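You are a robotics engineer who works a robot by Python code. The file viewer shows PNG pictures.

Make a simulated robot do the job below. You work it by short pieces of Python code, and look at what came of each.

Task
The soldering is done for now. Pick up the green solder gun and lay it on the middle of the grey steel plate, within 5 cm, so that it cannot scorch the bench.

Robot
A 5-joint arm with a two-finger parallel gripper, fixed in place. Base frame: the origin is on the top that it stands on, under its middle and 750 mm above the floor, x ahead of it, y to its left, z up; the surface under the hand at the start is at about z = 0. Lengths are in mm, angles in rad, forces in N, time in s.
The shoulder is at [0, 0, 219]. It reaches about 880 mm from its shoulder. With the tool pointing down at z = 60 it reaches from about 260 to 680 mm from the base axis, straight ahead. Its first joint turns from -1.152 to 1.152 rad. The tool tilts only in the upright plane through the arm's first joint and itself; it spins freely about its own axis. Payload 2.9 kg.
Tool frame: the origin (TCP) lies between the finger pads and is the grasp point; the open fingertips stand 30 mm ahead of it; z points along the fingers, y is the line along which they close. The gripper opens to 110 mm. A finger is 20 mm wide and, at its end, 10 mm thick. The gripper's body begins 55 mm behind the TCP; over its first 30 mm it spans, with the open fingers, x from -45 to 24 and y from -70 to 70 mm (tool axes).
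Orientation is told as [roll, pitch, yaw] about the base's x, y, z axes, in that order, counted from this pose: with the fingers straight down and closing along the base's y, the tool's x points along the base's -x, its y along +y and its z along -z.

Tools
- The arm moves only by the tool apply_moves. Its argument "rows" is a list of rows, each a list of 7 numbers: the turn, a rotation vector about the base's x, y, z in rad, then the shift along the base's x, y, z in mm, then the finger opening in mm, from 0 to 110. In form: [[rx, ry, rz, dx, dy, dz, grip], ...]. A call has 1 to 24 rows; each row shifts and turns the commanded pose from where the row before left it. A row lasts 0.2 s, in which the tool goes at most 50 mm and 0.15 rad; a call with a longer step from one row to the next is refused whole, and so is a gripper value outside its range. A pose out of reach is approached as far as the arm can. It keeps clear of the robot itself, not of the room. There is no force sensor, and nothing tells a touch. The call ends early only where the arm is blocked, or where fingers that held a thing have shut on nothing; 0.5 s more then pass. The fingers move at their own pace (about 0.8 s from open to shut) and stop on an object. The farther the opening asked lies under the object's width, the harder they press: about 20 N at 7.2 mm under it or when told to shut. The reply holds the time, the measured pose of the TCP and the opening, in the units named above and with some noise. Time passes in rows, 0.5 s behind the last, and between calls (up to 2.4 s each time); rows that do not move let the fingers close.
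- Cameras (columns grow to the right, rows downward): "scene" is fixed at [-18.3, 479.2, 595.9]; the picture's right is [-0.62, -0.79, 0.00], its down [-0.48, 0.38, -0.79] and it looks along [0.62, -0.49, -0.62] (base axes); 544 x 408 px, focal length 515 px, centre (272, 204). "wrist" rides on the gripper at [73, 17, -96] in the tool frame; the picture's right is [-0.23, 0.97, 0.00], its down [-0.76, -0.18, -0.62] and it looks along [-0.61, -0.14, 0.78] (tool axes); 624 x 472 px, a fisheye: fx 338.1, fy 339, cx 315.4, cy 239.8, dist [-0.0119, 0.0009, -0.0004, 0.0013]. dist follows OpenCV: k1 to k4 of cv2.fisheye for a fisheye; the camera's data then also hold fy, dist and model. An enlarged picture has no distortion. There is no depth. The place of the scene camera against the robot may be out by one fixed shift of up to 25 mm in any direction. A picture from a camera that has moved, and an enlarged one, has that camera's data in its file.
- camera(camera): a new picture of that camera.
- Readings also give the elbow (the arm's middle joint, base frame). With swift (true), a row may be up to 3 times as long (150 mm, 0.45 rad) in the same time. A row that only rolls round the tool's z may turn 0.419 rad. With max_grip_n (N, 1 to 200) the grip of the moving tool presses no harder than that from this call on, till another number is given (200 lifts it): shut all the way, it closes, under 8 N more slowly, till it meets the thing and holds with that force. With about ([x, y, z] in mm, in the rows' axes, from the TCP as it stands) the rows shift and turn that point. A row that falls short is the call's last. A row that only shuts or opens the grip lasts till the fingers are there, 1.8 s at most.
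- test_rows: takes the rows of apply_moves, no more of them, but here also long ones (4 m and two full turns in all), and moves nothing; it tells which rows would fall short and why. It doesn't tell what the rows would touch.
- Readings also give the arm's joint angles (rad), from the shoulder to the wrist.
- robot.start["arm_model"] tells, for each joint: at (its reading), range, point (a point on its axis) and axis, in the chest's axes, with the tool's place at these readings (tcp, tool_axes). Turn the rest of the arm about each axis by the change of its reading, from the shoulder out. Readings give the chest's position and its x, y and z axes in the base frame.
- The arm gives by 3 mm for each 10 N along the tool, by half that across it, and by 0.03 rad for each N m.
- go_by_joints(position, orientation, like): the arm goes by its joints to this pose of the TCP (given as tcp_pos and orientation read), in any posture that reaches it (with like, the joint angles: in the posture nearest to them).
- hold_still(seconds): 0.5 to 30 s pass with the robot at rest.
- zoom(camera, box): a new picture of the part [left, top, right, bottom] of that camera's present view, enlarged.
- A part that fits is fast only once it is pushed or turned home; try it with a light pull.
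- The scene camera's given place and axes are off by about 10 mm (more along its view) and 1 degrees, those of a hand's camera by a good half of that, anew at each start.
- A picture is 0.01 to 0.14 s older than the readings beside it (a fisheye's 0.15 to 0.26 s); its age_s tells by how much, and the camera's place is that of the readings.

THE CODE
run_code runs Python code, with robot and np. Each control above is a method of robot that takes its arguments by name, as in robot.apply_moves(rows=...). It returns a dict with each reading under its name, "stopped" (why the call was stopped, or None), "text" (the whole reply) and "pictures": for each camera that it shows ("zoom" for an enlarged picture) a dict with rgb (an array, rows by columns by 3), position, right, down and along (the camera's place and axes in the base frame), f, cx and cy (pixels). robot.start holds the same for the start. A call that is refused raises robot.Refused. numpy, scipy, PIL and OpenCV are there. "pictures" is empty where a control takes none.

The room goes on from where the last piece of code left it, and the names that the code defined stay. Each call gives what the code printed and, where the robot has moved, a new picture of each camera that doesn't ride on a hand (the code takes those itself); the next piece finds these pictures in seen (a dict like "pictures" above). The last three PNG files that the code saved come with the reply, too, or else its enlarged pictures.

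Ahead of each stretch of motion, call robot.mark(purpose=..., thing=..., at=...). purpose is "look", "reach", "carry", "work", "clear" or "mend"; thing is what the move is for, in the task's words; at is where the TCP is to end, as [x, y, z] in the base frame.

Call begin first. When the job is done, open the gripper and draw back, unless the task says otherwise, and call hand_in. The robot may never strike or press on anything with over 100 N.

Request:
begin()

```text
The code runs in /workdir/runs/start0.
t: 0.0
tcp_pos: [479.6, -184.8, 293.5]
orientation: [0.0, 0.001, 0.0]
width: 109.9
joint angles: [0.37, 0.449, 0.0, 1.26, 0.0, 1.433, -0.37]
elbow: [161.1, -62.3, 513.8]
chest position: [-0.6, 0.2, 219.2]
chest axes: [[1.0, 0.0, 0.0], [0.0, 1.0, 0.0], [0.0, 0.0, 1.0]]
at 0 s; pictures: scene
```

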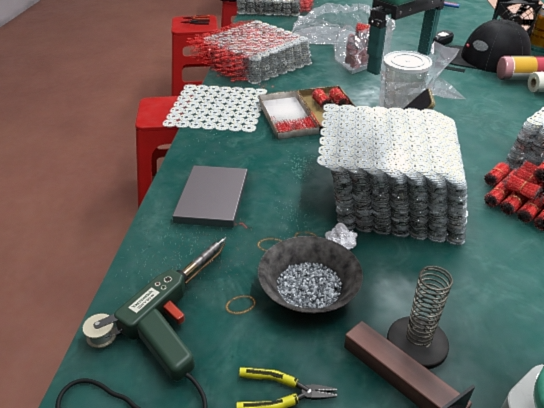

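```python
print(robot.start.keys())
for k,v in robot.start.items():
    if k!='pictures': print(k, v)
p=robot.start['pictures']['scene']
print({k:v for k,v in p.items() if k!='rgb'})
from PIL import Image
z1=robot.zoom(camera='scene',box=[40,220,290,408])
z2=robot.zoom(camera='scene',box=[150,145,280,243])
w=robot.camera(camera='wrist')
print({k:v for k,v in w['pictures']['wrist'].items() if k!='rgb'})
print({k:v for k,v in z1['pictures']['zoom'].items() if k!='rgb'})
Image.fromarray(z1['pictures']['zoom']['rgb']).save('z1.png')
Image.fromarray(z2['pictures']['zoom']['rgb']).save('z2.png')
Image.fromarray(w['pictures']['wrist']['rgb']).save('w.png')
```

```text
dict_keys(['stopped', 'text', 't', 'tcp_pos', 'orientation', 'width', 'joint angles', 'elbow', 'chest position', 'chest axes', 'pictures', 'arm_model'])
stopped None
text t: 0.0
tcp_pos: [479.6, -184.8, 293.5]
orientation: [0.0, 0.001, 0.0]
width: 109.9
joint angles: [0.37, 0.449, 0.0, 1.26, 0.0, 1.433, -0.37]
elbow: [161.1, -62.3, 513.8]
chest position: [-0.6, 0.2, 219.2]
chest axes: [[1.0, 0.0, 0.0], [0.0, 1.0, 0.0], [0.0, 0.0, 1.0]]
t 0.0
tcp_pos [479.6, -184.8, 293.5]
orientation [0.0, 0.001, 0.0]
width 109.9
joint angles [0.37, 0.449, 0.0, 1.26, 0.0, 1.433, -0.37]
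elbow [161.1, -62.3, 513.8]
chest position [-0.6, 0.2, 219.2]
chest axes [[1.0, 0.0, 0.0], [0.0, 1.0, 0.0], [0.0, 0.0, 1.0]]
arm_model {'at': [0.36931, 0.44942, 0.0, 1.25943, 0.0, 1.43274, -0.36931], 'range': [[-1.11701, 1.11701], [-1.46608, 2.05949], [0.0, 0.0], [0.03491, 2.56563], [0.0, 0.0], [-1.8675, 2.16421], [-3.00197, 3.00197]], 'point': [[0.0, 0.0, -119.0], [0.0, 0.0, 0.0], [41.3, -16.0, 91.9], [162.2, -62.8, 293.6], [266.4, -103.1, 307.5], [480.0, -185.8, 275.7], [480.0, -185.8, 209.7]], 'axis': [[0.0, 0.0, -1.0], [0.361, 0.9326, 0.0], [0.0, 0.0, 0.0], [0.361, 0.9326, 0.0], [0.0, 0.0, 0.0], [0.361, 0.9326, 0.0], [0.0001, 0.0, -1.0]], 'slides': [False, False, False, False, False, False, False], 'tcp': [480.0, -185.8, 74.7], 'tool_axes': [[-1.0, 0.0001, -0.0001], [0.0001, 1.0, 0.0], [0.0001, 0.0, -1.0]]}
{'position': array([-18.3, 479.2, 595.9]), 'right': array([-0.618 , -0.7862,  0.    ]), 'down': array([-0.4846,  0.381 , -0.7874]), 'along': array([ 0.619 , -0.4866, -0.6164]), 'f': 515.0, 'cx': 272.0, 'cy': 204.0, 'age_s': 0.025}
{'position': array([ 406.2, -166.7,  389.7]), 'right': array([2.269e-01, 9.739e-01, 8.000e-04]), 'down': array([ 0.7612, -0.1778,  0.6237]), 'along': array([ 0.6076, -0.141 , -0.7816]), 'f': 338.1, 'cx': 315.4, 'cy': 239.8, 'fy': 339.0, 'dist': array([-0.0119,  0.0009, -0.0004,  0.0013]), 'model': 'fisheye', 'age_s': 0.166}
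{'position': array([-18.3, 479.2, 595.9]), 'right': array([-0.618 , -0.7862,  0.    ]), 'down': array([-0.4846,  0.381 , -0.7874]), 'along': array([ 0.619 , -0.4866, -0.6164]), 'f': 1117.7, 'cx': 504.2, 'cy': -34.7, 'age_s': 0.025}
at 0 s; pictures: z1.png, z2.png, w.png
```

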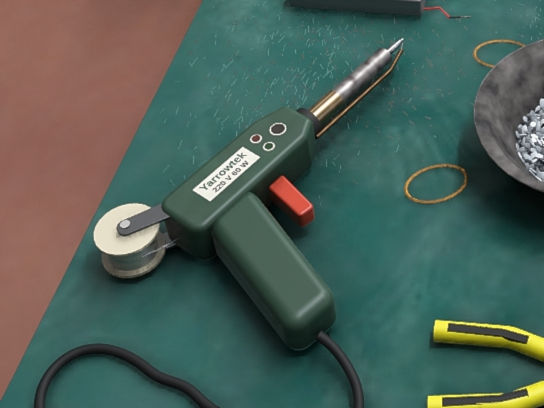

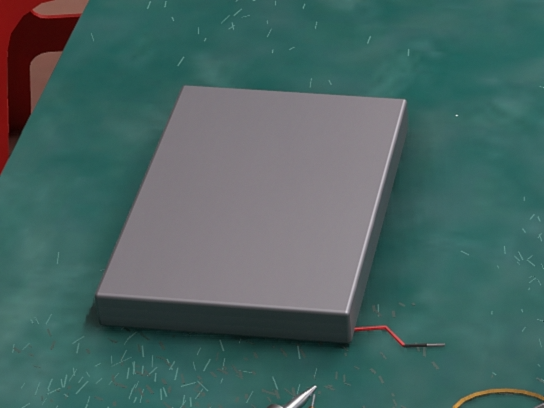

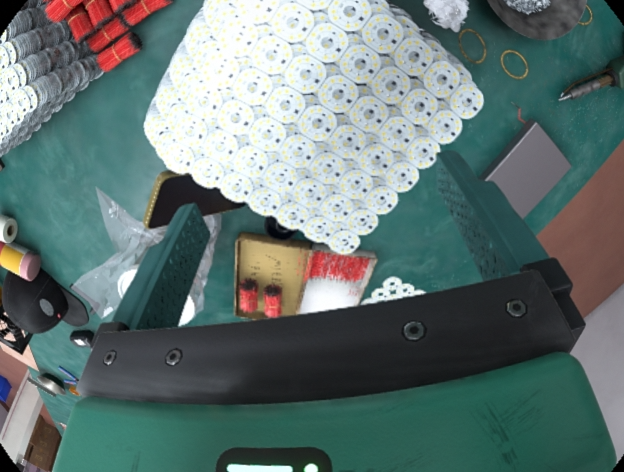

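```python
import cv2
def ray(p,u,v):
    if p.get('model')=='fisheye':
        K=np.array([[p['f'],0,p['cx']],[0,p['fy'],p['cy']],[0,0,1]])
        x,y=cv2.fisheye.undistortPoints(np.array([[[u,v]]],float),K,np.array(p['dist'],float))[0,0]
    else:
        x=(u-p['cx'])/p['f']; y=(v-p['cy'])/p.get('fy',p['f'])
    d=x*np.array(p['right'])+y*np.array(p['down'])+np.array(p['along'])
    return np.array(p['position'],float), d/np.linalg.norm(d)
def onz(p,u,v,z=0):
    o,d=ray(p,u,v); return o+d*(z-o[2])/d[2]
def tri(*rs):
    A=np.zeros((3,3));b=np.zeros(3)
    for o,d in rs:
        M=np.eye(3)-np.outer(d,d);A+=M;b+=M@o
    x=np.linalg.solve(A,b)
    return x,[np.linalg.norm(np.cross(x-o,d)) for o,d in rs]
def proj(p,X):
    X=np.atleast_2d(X)-np.array(p['position'])
    c=np.stack([X@p['right'],X@p['down'],X@p['along']],1)
    if p.get('model')=='fisheye':
        K=np.array([[p['f'],0,p['cx']],[0,p['fy'],p['cy']],[0,0,1]])
        return cv2.fisheye.projectPoints(c[None].astype(float),np.zeros(3),np.zeros(3),K,np.array(p['dist'],float))[0][0]
    return np.stack([c[:,0]/c[:,2]*p['f']+p['cx'],c[:,1]/c[:,2]*p['f']+p['cy']],1)
np.set_printoptions(precision=1,suppress=True)
Z1=z1['pictures']['zoom'];Z2=z2['pictures']['zoom'];W0=w['pictures']['wrist'];S0=robot.start['pictures']['scene']
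print('plate bottom',onz(Z2,100,324),onz(Z2,350,344))
for h in (15,20,25):
    c=[onz(Z2,*q,h) for q in [(96,294),(349,313),(406,99),(183,86)]]
    print(h,c,np.mean(c,0))
for n,q,z in [('tip',(403,40),18),('barrel base',(308,122),18),('body top front',(285,118),36),('body top back',(180,215),36),('spool top',(124,228),36),('handle top root',(238,212),34),('handle top end',(308,312),34),('cord',(322,337),18),('trig',(305,205),25),('bottom handle end',(300,350),3)]:
    print(n,onz(Z1,*q,z))
print(tri(ray(Z1,403,40),ray(W0,559,99)))
print(tri(ray(Z2,349,313),ray(W0,535,122)))
print(tri(ray(Z2,96,294),ray(W0,571,167)))
z3=robot.zoom(camera='wrist',box=[450,40,624,230])
Z3=z3['pictures']['zoom']
Image.fromarray(Z3['rgb']).save('z3.png')
z4=robot.zoom(camera='scene',box=[75,255,215,385]);Z4=z4['pictures']['zoom']
Image.fromarray(Z4['rgb']).save('z4.png')
Image.fromarray(S0['rgb']).resize((1360,1020),Image.LANCZOS).save('s.png')
```

```text
plate bottom [646.  181.3   0. ] [568.6 104.1   0. ]
15 [array([647.8, 180.2,  15. ]), array([570.6, 102.4,  15. ]), array([685.8, -11. ,  15. ]), array([761.9,  67.5,  15. ])] [666.5  84.8  15. ]
20 [array([642.1, 182.7,  20. ]), array([565.5, 105.7,  20. ]), array([679.8,  -6.8,  20. ]), array([755.1,  71.1,  20. ])] [660.6  88.2  20. ]
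25 [array([636.3, 185.3,  25. ]), array([560.5, 108.9,  25. ]), array([673.7,  -2.6,  25. ]), array([748.4,  74.6,  25. ])] [654.7  91.6  25. ]
tip [536.7 142.4  18. ]
barrel base [506.1 244.5  18. ]
body top front [502.9 262.4  36. ]
body top back [469.3 356.6  36. ]
spool top [481.4 388.7  36. ]
handle top root [450.5 326.1  34. ]
handle top end [358.5 328.8  34. ]
cord [349.3 326.7  18. ]
trig [436.2 286.7  25. ]
bottom handle end [359.3 337.7   3. ]
(array([543.9, 137. ,   8.8]), [np.float64(1.3303383853752433), np.float64(1.3303383853751638)])
(array([576.2,  97.4,   7.2]), [np.float64(1.7281235904256702), np.float64(1.7281235904256584)])
(array([654.4, 176.7,   8.2]), [np.float64(0.8098861285477102), np.float64(0.8098861285478369)])
at 0 s; pictures: z3.png, z4.png, s.png
```

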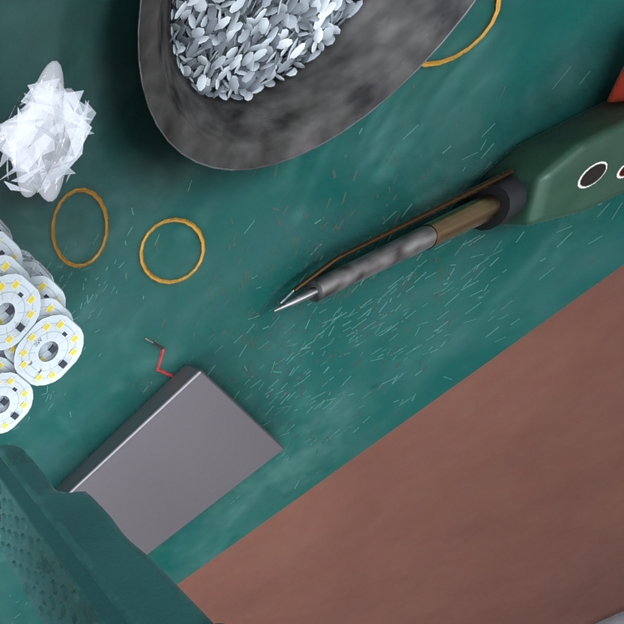

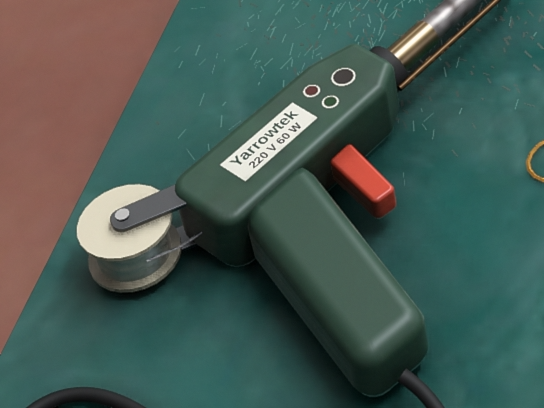

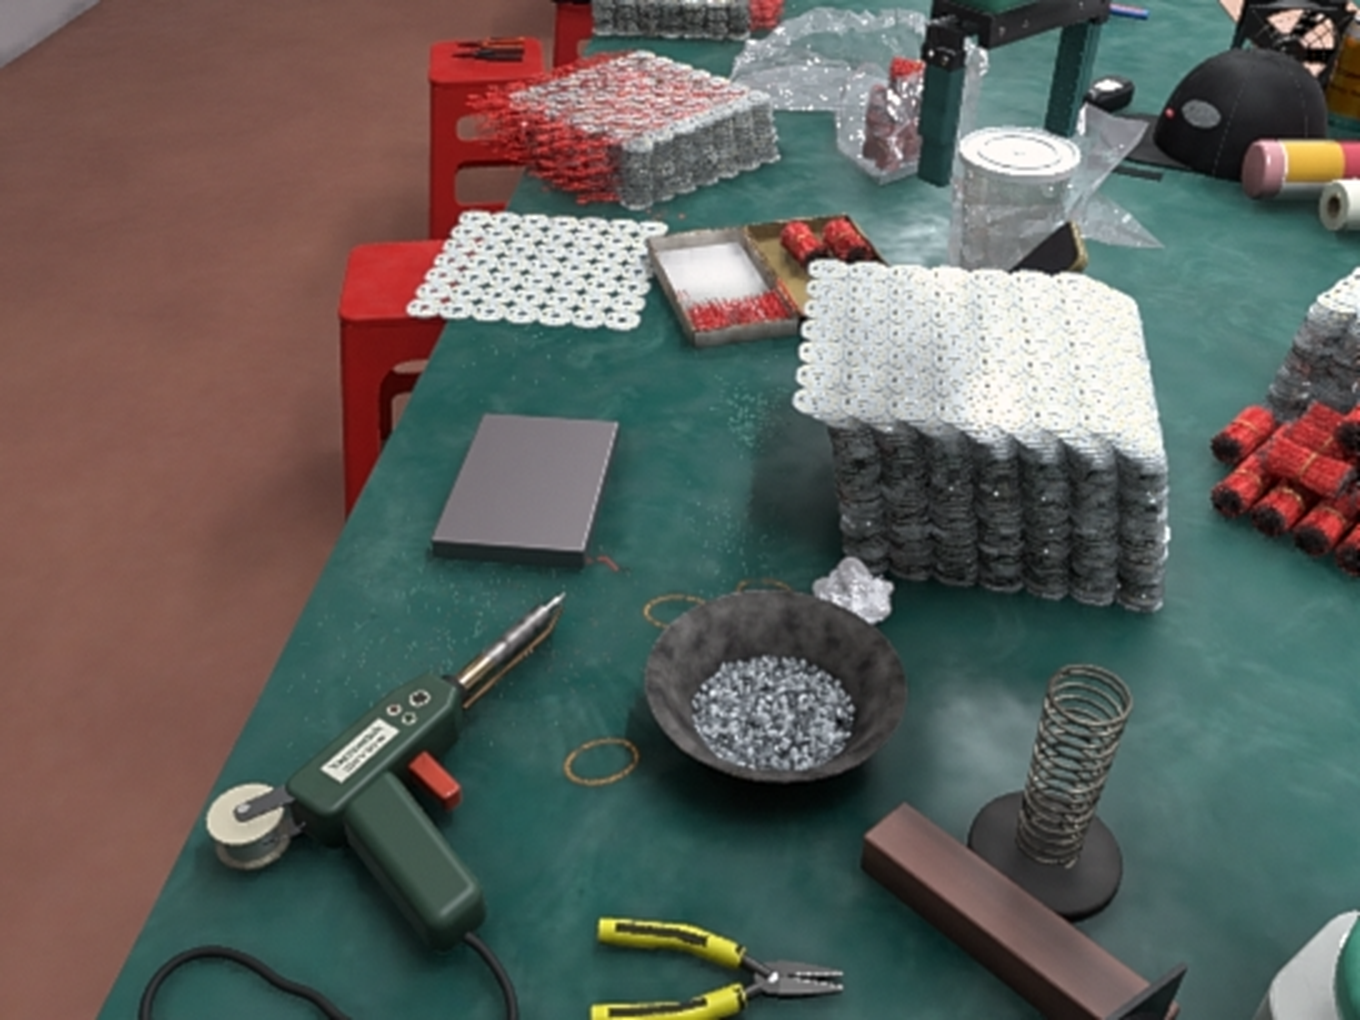

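```python
def ortho(p,x0,x1,y0,y1,z,s=3,grid=20,name=None):
    # picture: up = +x, left = +y
    xs=np.arange(x1,x0,-1/s); ys=np.arange(y1,y0,-1/s)
    X,Y=np.meshgrid(xs,ys,indexing='ij')
    P=np.stack([X.ravel(),Y.ravel(),np.full(X.size,z)],1)
    uv=proj(p,P).reshape(X.shape+(2,)).astype(np.float32)
    im=cv2.remap(np.ascontiguousarray(p['rgb']),uv[...,0],uv[...,1],cv2.INTER_CUBIC)
    ov=im.copy()
    for x in range(int(np.ceil(x0/grid))*grid,x1,grid):
        r=int((x1-x)*s);cv2.line(ov,(0,r),(im.shape[1],r),(255,255,255),1)
    for y in range(int(np.ceil(y0/grid))*grid,y1,grid):
        c=int((y1-y)*s);cv2.line(ov,(c,0),(c,im.shape[0]),(255,255,255),1)
    im=cv2.addWeighted(im,.8,ov,.2,0)
    for x in range(int(np.ceil(x0/grid))*grid,x1,grid):
        cv2.putText(im,str(x),(2,int((x1-x)*s)-2),0,.4,(255,255,0),1)
    for y in range(int(np.ceil(y0/grid))*grid,y1,grid):
        cv2.putText(im,str(y),(int((y1-y)*s)+2,12),0,.4,(255,255,0),1)
    if name: Image.fromarray(im).save(name)
    return im
ortho(Z1,320,570,120,440,34,s=3,name='o1.png')
ortho(S0,150,950,-300,550,0,s=1.2,grid=50,name='o2.png');
```

```text
at 0 s; pictures: o1.png, o2.png
```

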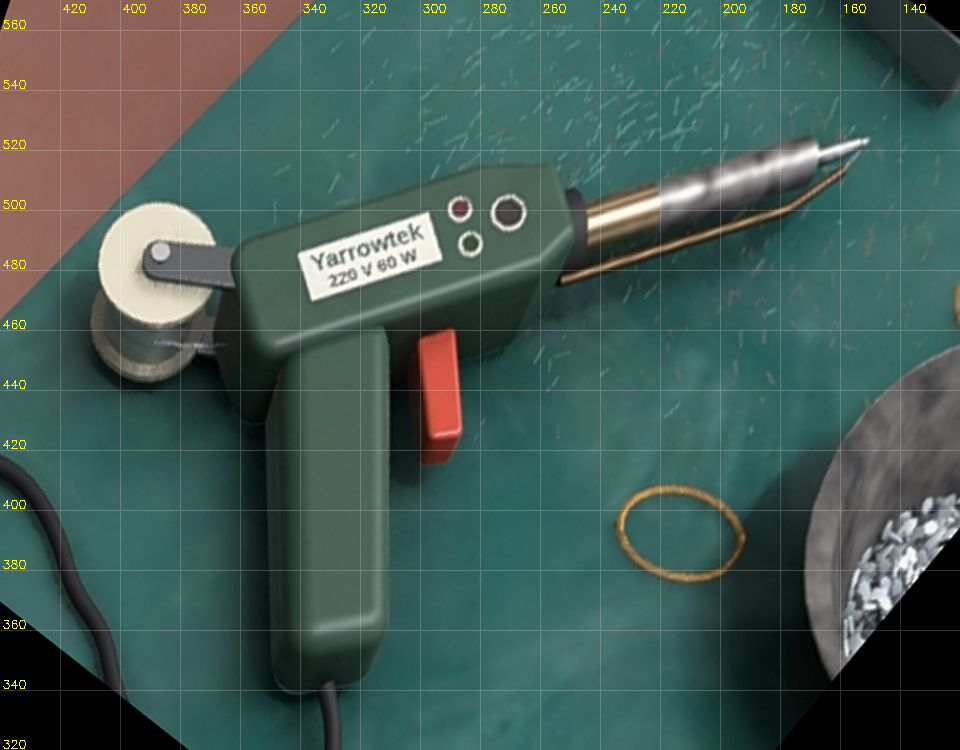

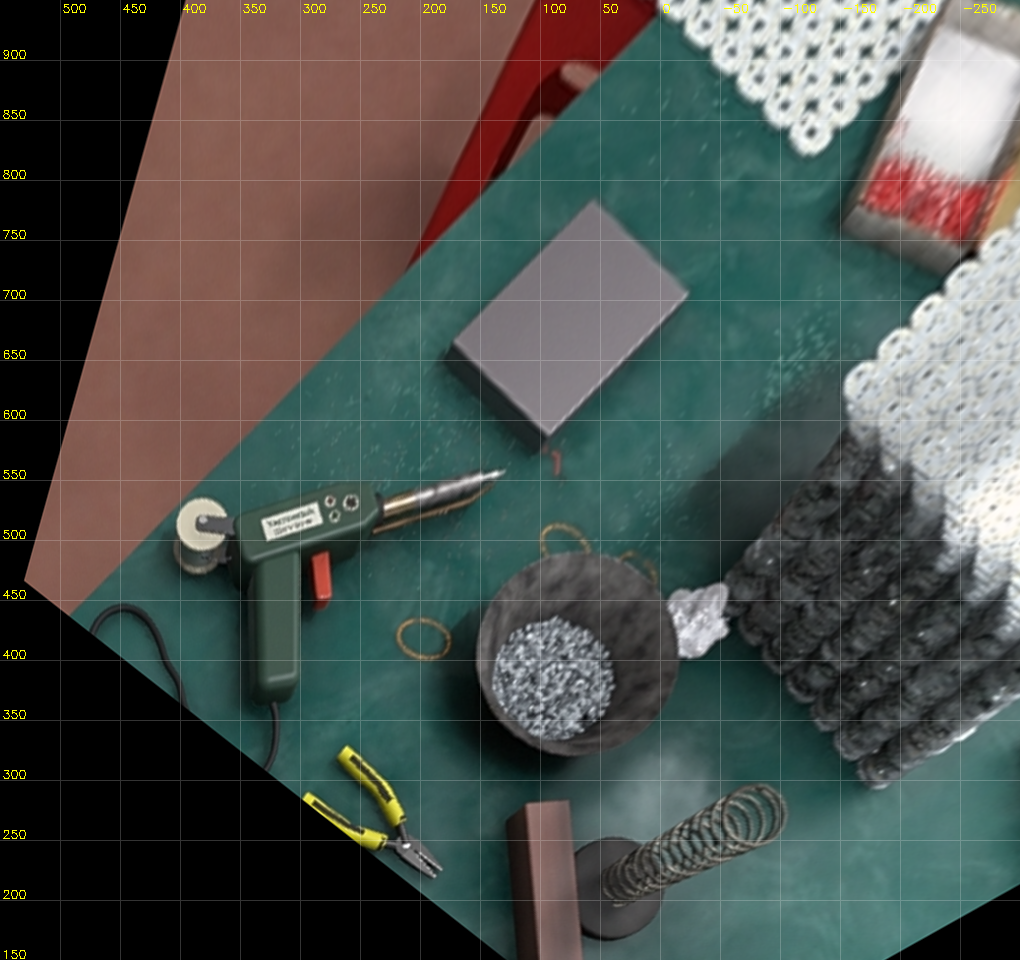

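```python
from scipy.spatial.transform import Rotation as Rot
from scipy.interpolate import CubicSpline
cmd={'p':np.array([480.0,-185.5,293.6]),'yaw':0.0,'g':110.0}
def mkrows(pts,n,yaw=None,g=None):
    P=np.vstack([cmd['p']]+[np.array(q,float) for q in pts])
    L=np.r_[0,np.cumsum(np.linalg.norm(np.diff(P,axis=0),axis=1))]
    t=np.linspace(0,1,n+1); s=0.5-0.5*np.cos(np.pi*t)
    Q=CubicSpline(L/L[-1],P,bc_type='natural')(s)
    yaw=cmd['yaw'] if yaw is None else yaw; g=cmd['g'] if g is None else g
    Y=cmd['yaw']+(yaw-cmd['yaw'])*s; G=cmd['g']+(g-cmd['g'])*t
    rows=[[0,0,float(Y[i+1]-Y[i]),*map(float,Q[i+1]-Q[i]),float(G[i+1])] for i in range(n)]
    return rows,dict(p=P[-1],yaw=yaw,g=g),Q
def go(pts,n,yaw=None,g=None,**k):
    rows,new,Q=mkrows(pts,n,yaw,g)
    r=robot.apply_moves(rows=rows,**k); cmd.update(new); print(r['text'],r['stopped']); return r
rows,new,Q=mkrows([[410,300,215]],18,g=80)
print(robot.test_rows(rows=rows)['text'])
robot.mark(purpose='reach',thing='green solder gun',at=[408,328,34])
r=go([[410,300,215]],18,g=80)
W1=robot.camera(camera='wrist')['pictures']['wrist']
Image.fromarray(W1['rgb']).resize((1248,944),Image.LANCZOS).save('w1.png')
ortho(W1,320,570,120,440,34,s=3,name='o1.png');
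```

```text
every row is in reach
t: 4.2
tcp_pos: [408.5, 300.8, 216.9]
orientation: [0.0, 0.003, -0.001]
width: 79.8
joint angles: [-0.634, 0.468, 0.0, 1.461, 0.0, 1.216, 0.635]
elbow: [144.6, 104.5, 509.0]
joints allow a turn about the tool's z of: [2.269, -3.491]
chest position: [-0.6, 0.2, 219.2]
chest axes: [[1.0, 0.0, 0.0], [0.0, 1.0, 0.0], [0.0, 0.0, 1.0]] None
at 4 s; pictures: scene, w1.png, o1.png
```

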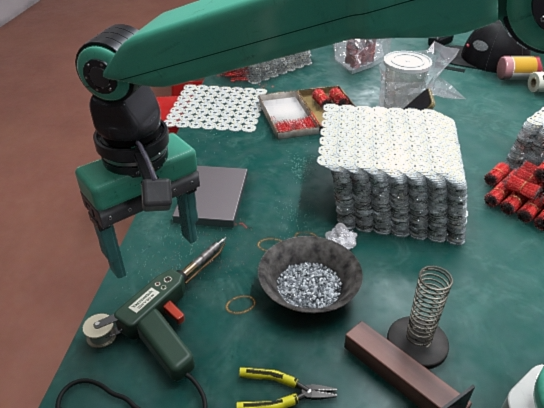

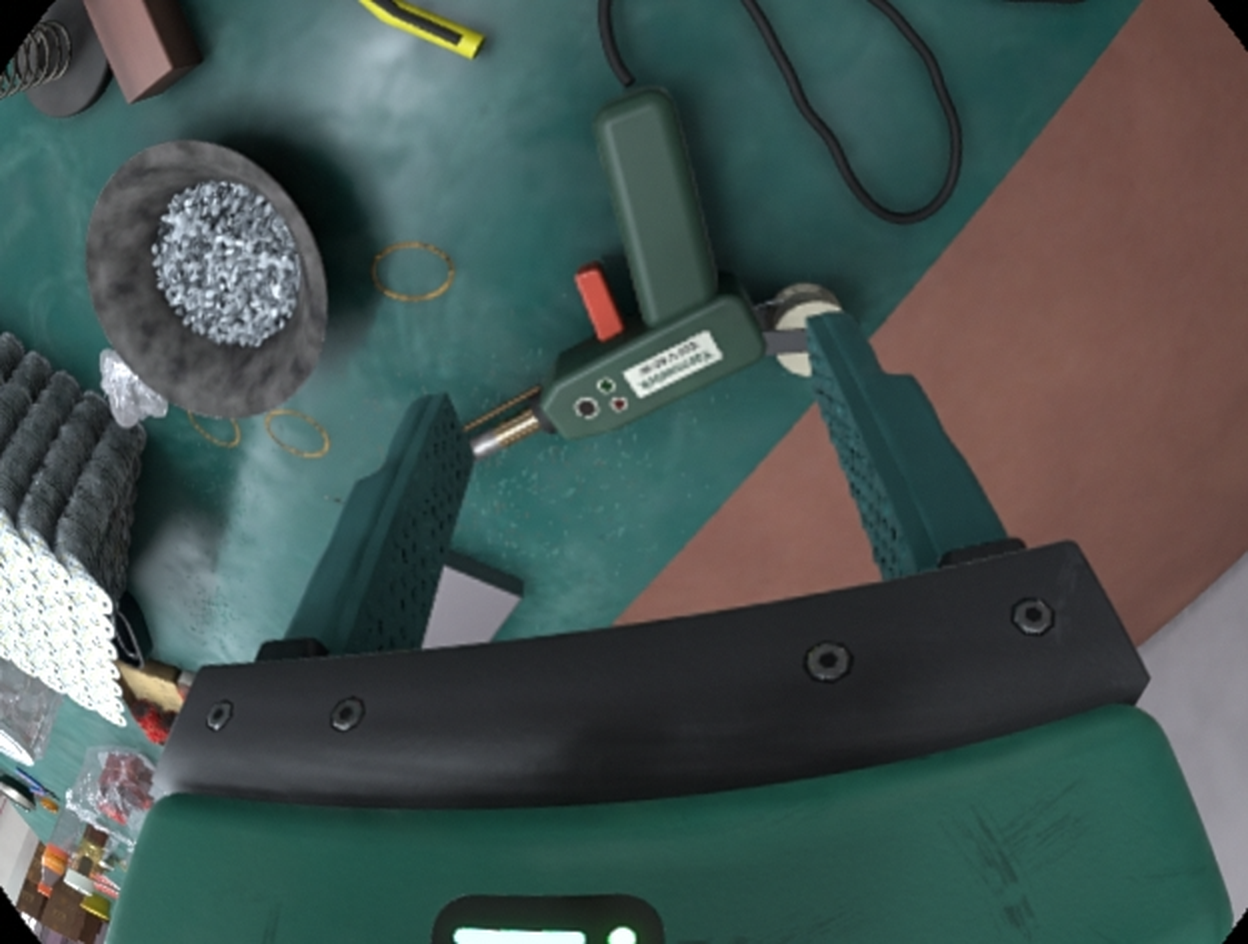

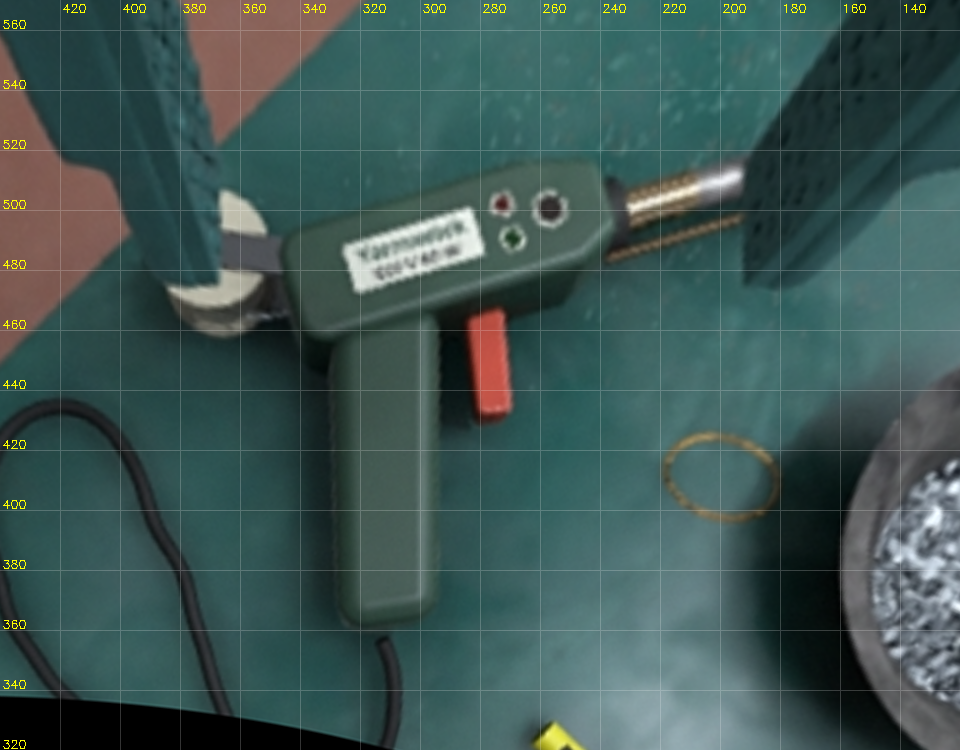

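```python
R1=r
ZA=robot.zoom(camera='wrist',box=[170,20,470,320])['pictures']['zoom']
ZB=robot.zoom(camera='scene',box=[80,185,215,286])['pictures']['zoom']
def toolR(o): return Rot.from_euler('xyz',o).as_matrix()@np.diag([-1,1,-1.])
def drawtips(p,r,name,sc=2):
    im=cv2.resize(p['rgb'],None,fx=sc,fy=sc,interpolation=cv2.INTER_CUBIC)
    T=toolR(r['orientation']);h=r['width']/2
    for sy in(-1,1):
        q=np.array([[10,sy*h,30],[-10,sy*h,30],[-10,sy*(h+10),30],[10,sy*(h+10),30]])@T.T+r['tcp_pos']
        uv=proj(p,q)*sc
        print(name,uv.tolist())
        cv2.polylines(im,[np.round(uv).astype(np.int32)],True,(255,255,0),1)
    Image.fromarray(im).save(name)
drawtips(ZA,r,'a.png');drawtips(ZB,r,'b.png')
print({k:v for k,v in ZA.items() if k!='rgb'})
```

```text
a.png [[287.12195546801394, 799.0401434549286], [343.3452063356844, 915.7134874520365], [278.6098092134796, 928.3038032874753], [217.56523727772662, 813.8195959750092]]
a.png [[895.7874029545417, 669.7105500556111], [905.6595397460682, 806.3495942628705], [982.4243418607423, 791.4196927463288], [979.5071693248362, 651.9217247019334]]
b.png [[968.9377110583957, 402.98278794913836], [898.8713157724361, 334.33697707266487], [955.3962964258211, 308.0248657953382], [1026.0453908798813, 375.60709558675524]]
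b.png [[478.7770015674205, 637.9509889528829], [414.43013163728233, 559.8420581349212], [349.1945758668387, 590.208900950769], [412.67180224797403, 669.6398196982414]]
{'position': array([334.6, 318.9, 312. ]), 'right': array([ 0.2,  1. , -0. ]), 'down': array([ 0.8, -0.2,  0.6]), 'along': array([ 0.6, -0.1, -0.8]), 'f': 546.0, 'cx': 300.4, 'cy': 469.9, 'age_s': 0.171}
at 4 s; pictures: a.png, b.png
```

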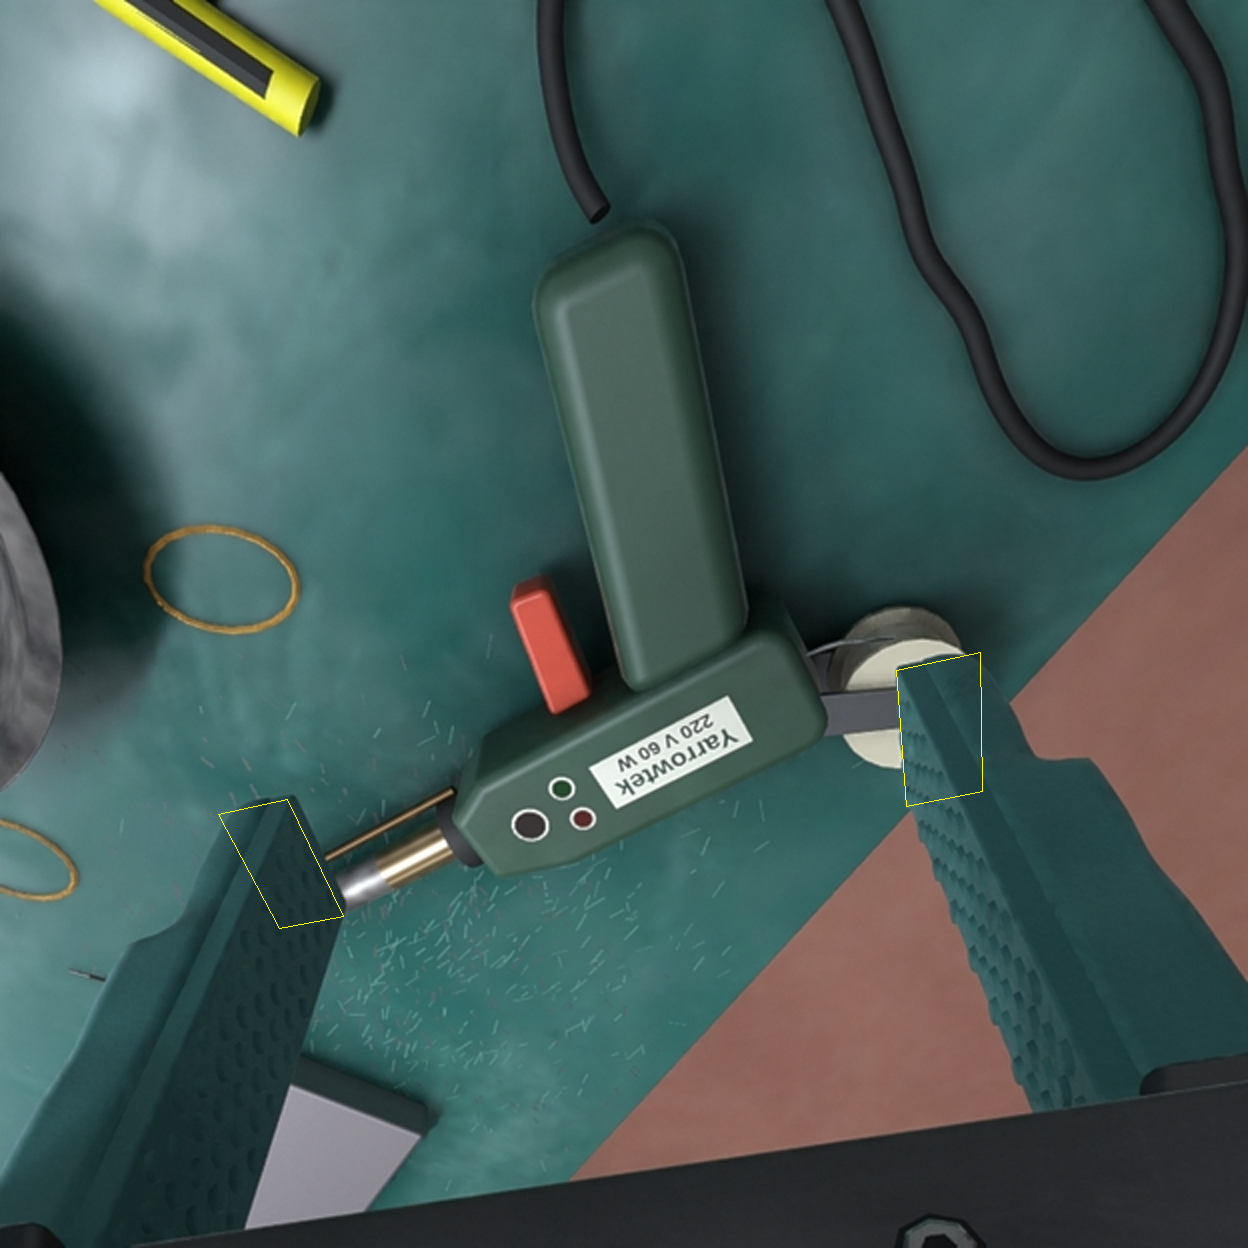

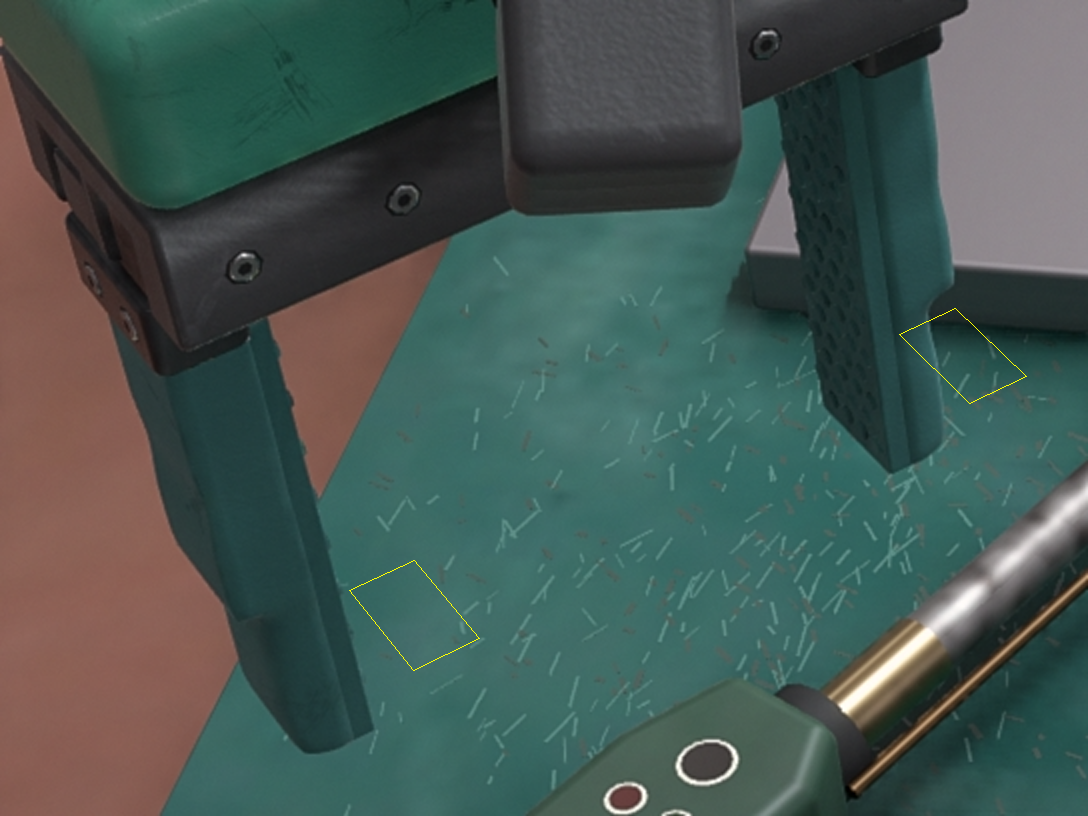

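```python
from scipy.optimize import least_squares
def adj(p,d,Rt=None):
    q=dict(p); t=np.array(d[:3]); rv=np.array(d[3:])
    if Rt is not None: t=Rt@t; rv=Rt@rv
    R=Rot.from_rotvec(rv).as_matrix()
    q['position']=p['position']+t
    for k in('right','down','along'): q[k]=R@p[k]
    return q
T0=toolR([0,0,0])
cams={'Z1':(Z1,None),'Z2':(Z2,None),'Z4':(Z4,None),'ZB':(ZB,None),'S0':(S0,None),'Z3':(Z3,T0),'ZA':(ZA,T0)}
h2=lambda u,v:((u-.5)/2,(v-.5)/2)
obs={'b':[('Z4',(343,77)),('ZA',h2(530,825)),('ZB',h2(707,762))],
'r':[('Z4',(311,91)),('ZA',h2(582,819)),('ZB',h2(625,797))],
'g':[('Z4',(330,102)),('ZA',h2(561,789))],
'l1':[('Z4',(220,162)),('ZA',h2(752,738))],'l2':[('Z4',(293,103)),('ZA',h2(617,808))],
'l3':[('Z4',(317,122)),('ZA',h2(589,767))],'l4':[('Z4',(245,182)),('ZA',h2(728,697))],
'p1':[('Z2',(97,294)),('ZA',h2(423,1134)),('Z3',(283,448))],
'p2':[('Z2',(349,313)),('Z3',(198,370))],
'tip':[('Z1',(403,40)),('Z3',(275,311))],
'wire':[('Z2',(444,344)),('Z3',(146,340)),('ZA',h2(70,971))],
'band':[('Z1',(435.5,184)),('ZA',h2(222,579))],
'cord':[('Z1',(321,336)),('ZA',h2(600,214))]}
T=toolR(R1['orientation']);h=R1['width']/2
known=[('ZB',h2(893,473),T@[10,-h,30]+R1['tcp_pos']),('ZB',h2(824,403),T@[-10,-h,30]+R1['tcp_pos']),('ZB',h2(373,731),T@[10,h,30]+R1['tcp_pos']),
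('ZA',h2(293,796),T@[10,-h,30]+R1['tcp_pos']),('ZA',h2(897,668),T@[10,h,30]+R1['tcp_pos']),
('S0',(948/2.5,183/2.5),T0@[10,55,30]+robot.start['tcp_pos'])]
names=list(obs)
X0=[tri(*[ray(cams[c][0],*uv) for c,uv in obs[n]])[0] for n in names]
def cc(x): return {k:adj(p,x[:6]) if Rt is None else adj(p,x[6:12],Rt) for k,(p,Rt) in cams.items()}
def res(x):
    C=cc(x);o=[x[:3]/15,x[3:6]/.015,x[6:9]/4,x[9:12]/.008]
    for i,n in enumerate(names):
        X=x[12+3*i:15+3*i]
        for c,uv in obs[n]: o.append((proj(C[c],X)[0]-uv)/1.5)
        if n in('wire','band'): o.append([(X[2]-1)/1.0])
    for c,uv,X in known: o.append((proj(C[c],X)[0]-uv)/(3 if c!='S0' else 1.5))
    return np.concatenate(o)
s=least_squares(res,np.r_[np.zeros(12),np.ravel(X0)],x_scale='jac')
print(s.cost,s.x[:3],np.degrees(s.x[3:6]),s.x[6:9],np.degrees(s.x[9:12]))
for i,n in enumerate(names): print(n,s.x[12+3*i:15+3*i])
C=cc(s.x);cal=s.x[:12].copy()
for hh in (12,15):
    c=[onz(C['Z2'],*q,hh) for q in [(96,294),(349,313),(406,99),(183,86)]];print(c,np.mean(c,0))
print('plate bottom',onz(C['Z2'],100,324),onz(C['Z2'],350,344))
ortho(C['ZA'],320,570,120,440,30,s=3,name='o1.png')
ortho(C['S0'],150,950,-300,550,0,s=1.2,grid=50,name='o2.png');
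```

```text
9.787503879527359 [  9.4 -21.3   0.1] [ 0.5  0.1 -0.1] [ 1.8  0.9 -2.3] [ 0.5 -0.4  0.1]
b [501.6 255.3  37.4]
r [503.2 271.2  37.3]
g [492.4 267.4  36.1]
l1 [485.3 324.8  42.5]
l2 [501.3 281.8  37.6]
l3 [490.2 276.3  30.6]
l4 [474.6 319.8  35.5]
p1 [647.8 166.   18.1]
p2 [572.1  88.8  17. ]
tip [542.4 126.6  17.4]
wire [547.8  58.4   0.5]
band [421.5 182.4   1.1]
cord [358.8 310.4  16.3]
[array([655.3, 162.7,  12. ]), array([577.5,  85.6,  12. ]), array([690.9, -27. ,  12. ]), array([767.6,  50.7,  12. ])] [672.8  68.   12. ]
[array([651.9, 164.3,  15. ]), array([574.5,  87.5,  15. ]), array([687.3, -24.5,  15. ]), array([763.6,  52.8,  15. ])] [669.3  70.   15. ]
plate bottom [650.2 165.4   0. ] [572.6  89.2   0. ]
at 4 s; pictures: o1.png, o2.png
```

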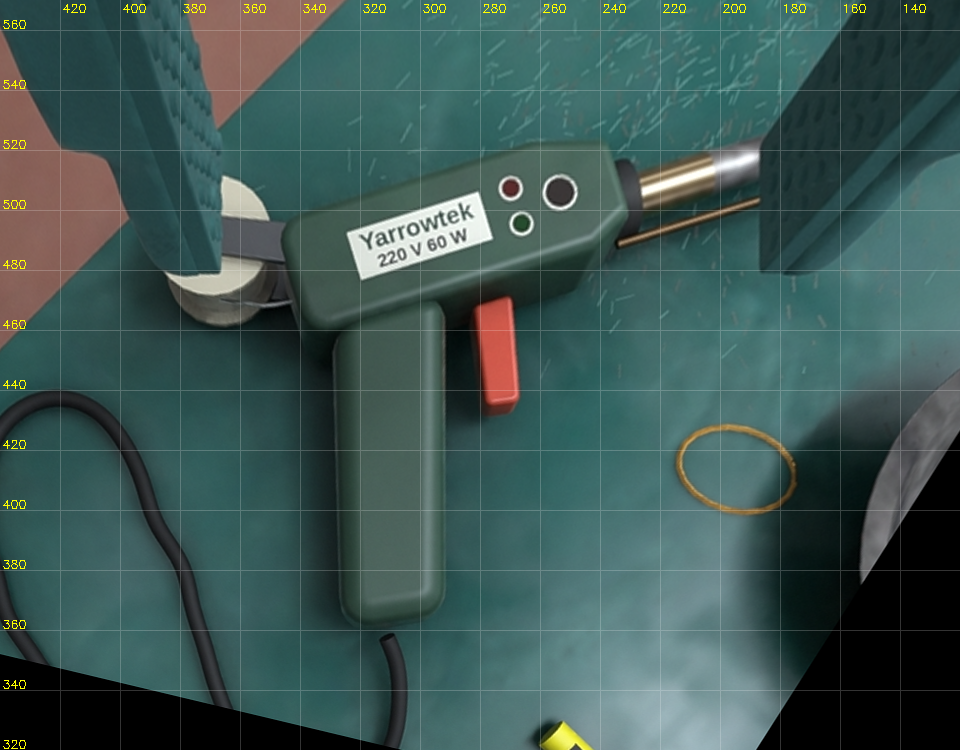

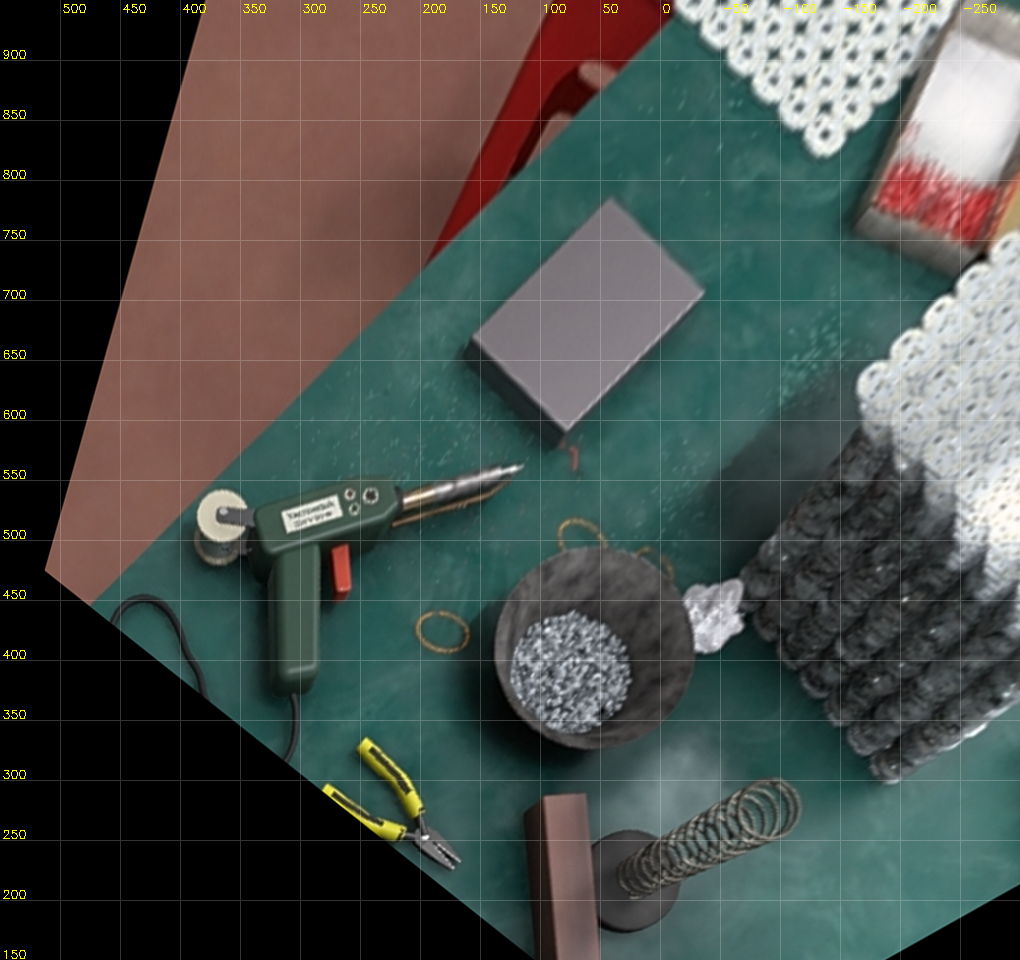

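```python
robot.mark(purpose='reach',thing='green solder gun',at=[417,310.5,34])
r=go([[417,310.5,85]],7,yaw=0.015,g=60)
ZC=robot.zoom(camera='wrist',box=[150,0,500,350])['pictures']['zoom']
drawtips(adj(ZC,cal[6:],toolR(r['orientation'])),r,'a.png')
ortho(adj(ZC,cal[6:],toolR(r['orientation'])),340,540,220,400,27,s=4,grid=10,name='o1.png');
```

```text
t: 6.0
tcp_pos: [417.4, 310.5, 83.9]
orientation: [-0.001, 0.003, 0.018]
width: 59.8
joint angles: [-0.639, 0.665, 0.0, 1.555, 0.0, 0.923, 0.623]
elbow: [187.3, 140.3, 472.4]
joints allow a turn about the tool's z of: [2.269, -3.491]
chest position: [-0.6, 0.2, 219.2]
chest axes: [[1.0, 0.0, 0.0], [0.0, 1.0, 0.0], [0.0, 0.0, 1.0]] None
a.png [[395.9626773384298, 749.6562000748452], [434.7648426045988, 842.2617740165794], [384.04098879208453, 851.9657686991683], [341.4737634063862, 761.091858134539]]
a.png [[746.5483302145863, 676.0783406973136], [759.2593248154114, 780.1826437213515], [817.347265283374, 769.069823557743], [809.6752670963023, 662.8298097129097]]
at 6 s; pictures: scene, a.png, o1.png
```

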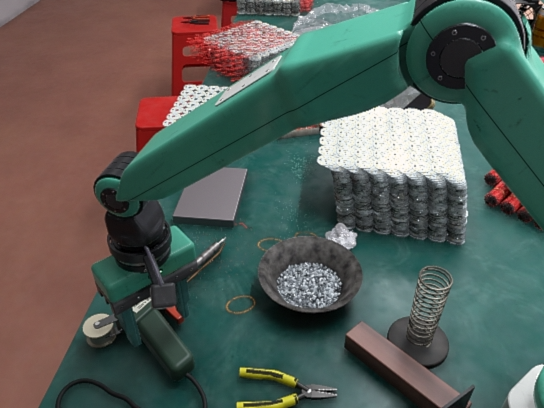

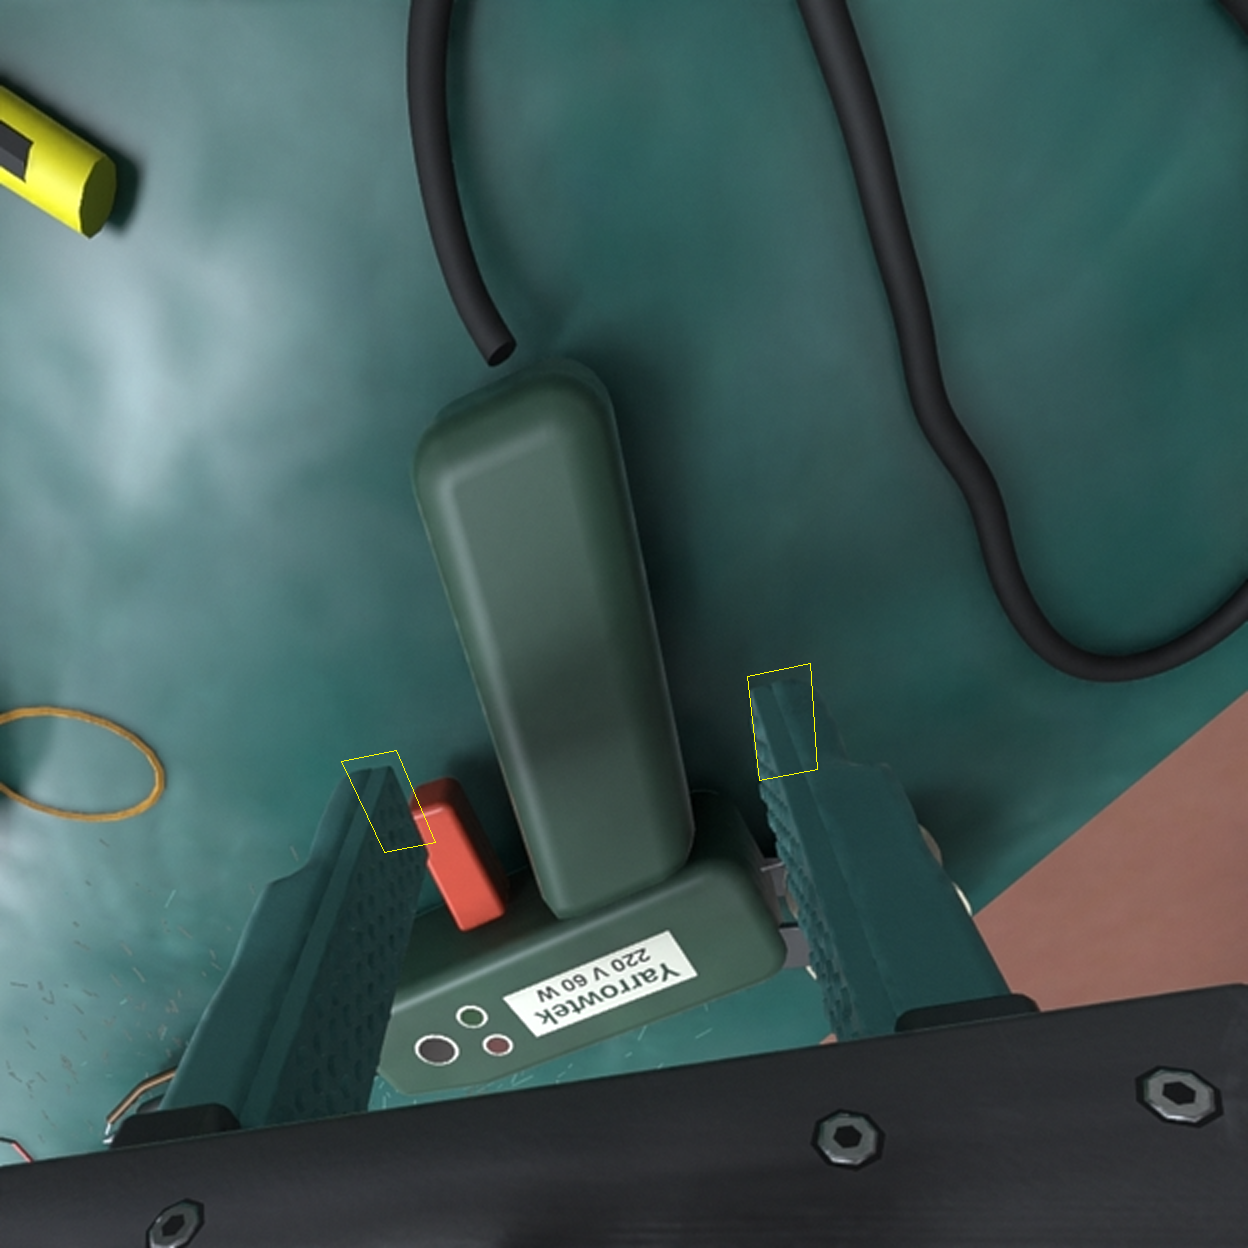

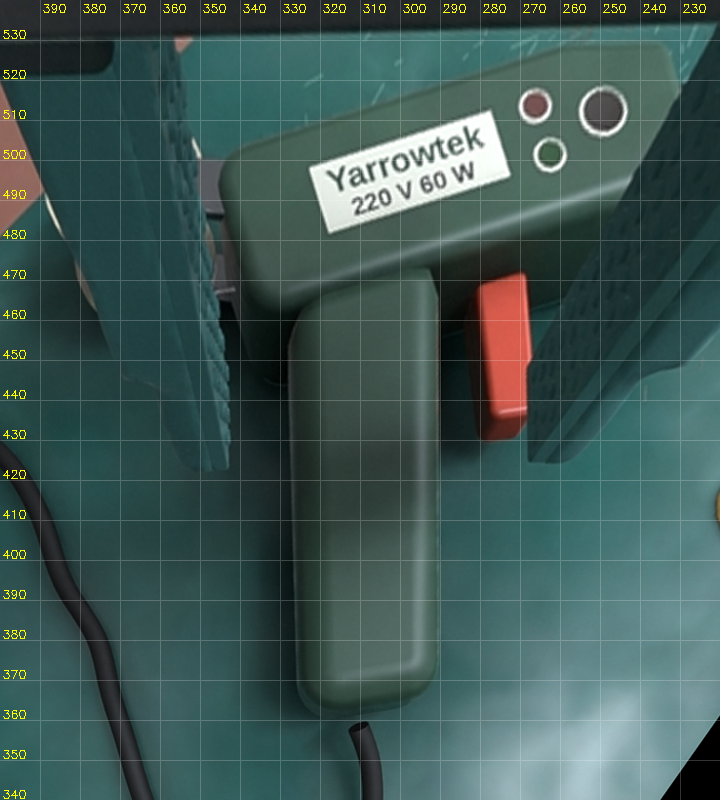

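```python
robot.mark(purpose='reach',thing='green solder gun',at=[419,310,35])
r=go([[419,310,35]],5,g=54)
ZD=robot.zoom(camera='wrist',box=[150,0,500,350])['pictures']['zoom']
Image.fromarray(ZD['rgb']).save('a.png')
if r['stopped'] is None and abs(r['tcp_pos'][2]-35)<3:
    r=robot.apply_moves(rows=[[0,0,0,0,0,0,0]]);cmd['g']=0.;print(r['text'])
    RG=r
    ZE=robot.zoom(camera='wrist',box=[150,0,500,350])['pictures']['zoom']
    Image.fromarray(ZE['rgb']).save('b.png')
    ZF=robot.zoom(camera='scene',box=[40,220,290,408])['pictures']['zoom']
    Image.fromarray(ZF['rgb']).save('c.png')
```

```text
t: 7.5
tcp_pos: [417.9, 309.4, 35.4]
orientation: [-0.001, 0.003, 0.018]
width: 53.9
joint angles: [-0.637, 0.75, 0.0, 1.573, 0.0, 0.82, 0.62]
elbow: [203.2, 148.8, 449.2]
joints allow a turn about the tool's z of: [2.269, -3.491]
chest position: [-0.6, 0.2, 219.2]
chest axes: [[1.0, 0.0, 0.0], [0.0, 1.0, 0.0], [0.0, 0.0, 1.0]] None
t: 8.3
tcp_pos: [417.6, 309.3, 35.0]
orientation: [-0.001, 0.003, 0.018]
width: 37.3
joint angles: [-0.637, 0.75, 0.0, 1.574, 0.0, 0.819, 0.62]
elbow: [203.2, 148.8, 449.2]
joints allow a turn about the tool's z of: [2.269, -3.491]
chest position: [-0.6, 0.2, 219.2]
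chest axes: [[1.0, 0.0, 0.0], [0.0, 1.0, 0.0], [0.0, 0.0, 1.0]]
at 8 s; pictures: scene, a.png, b.png, c.png
```

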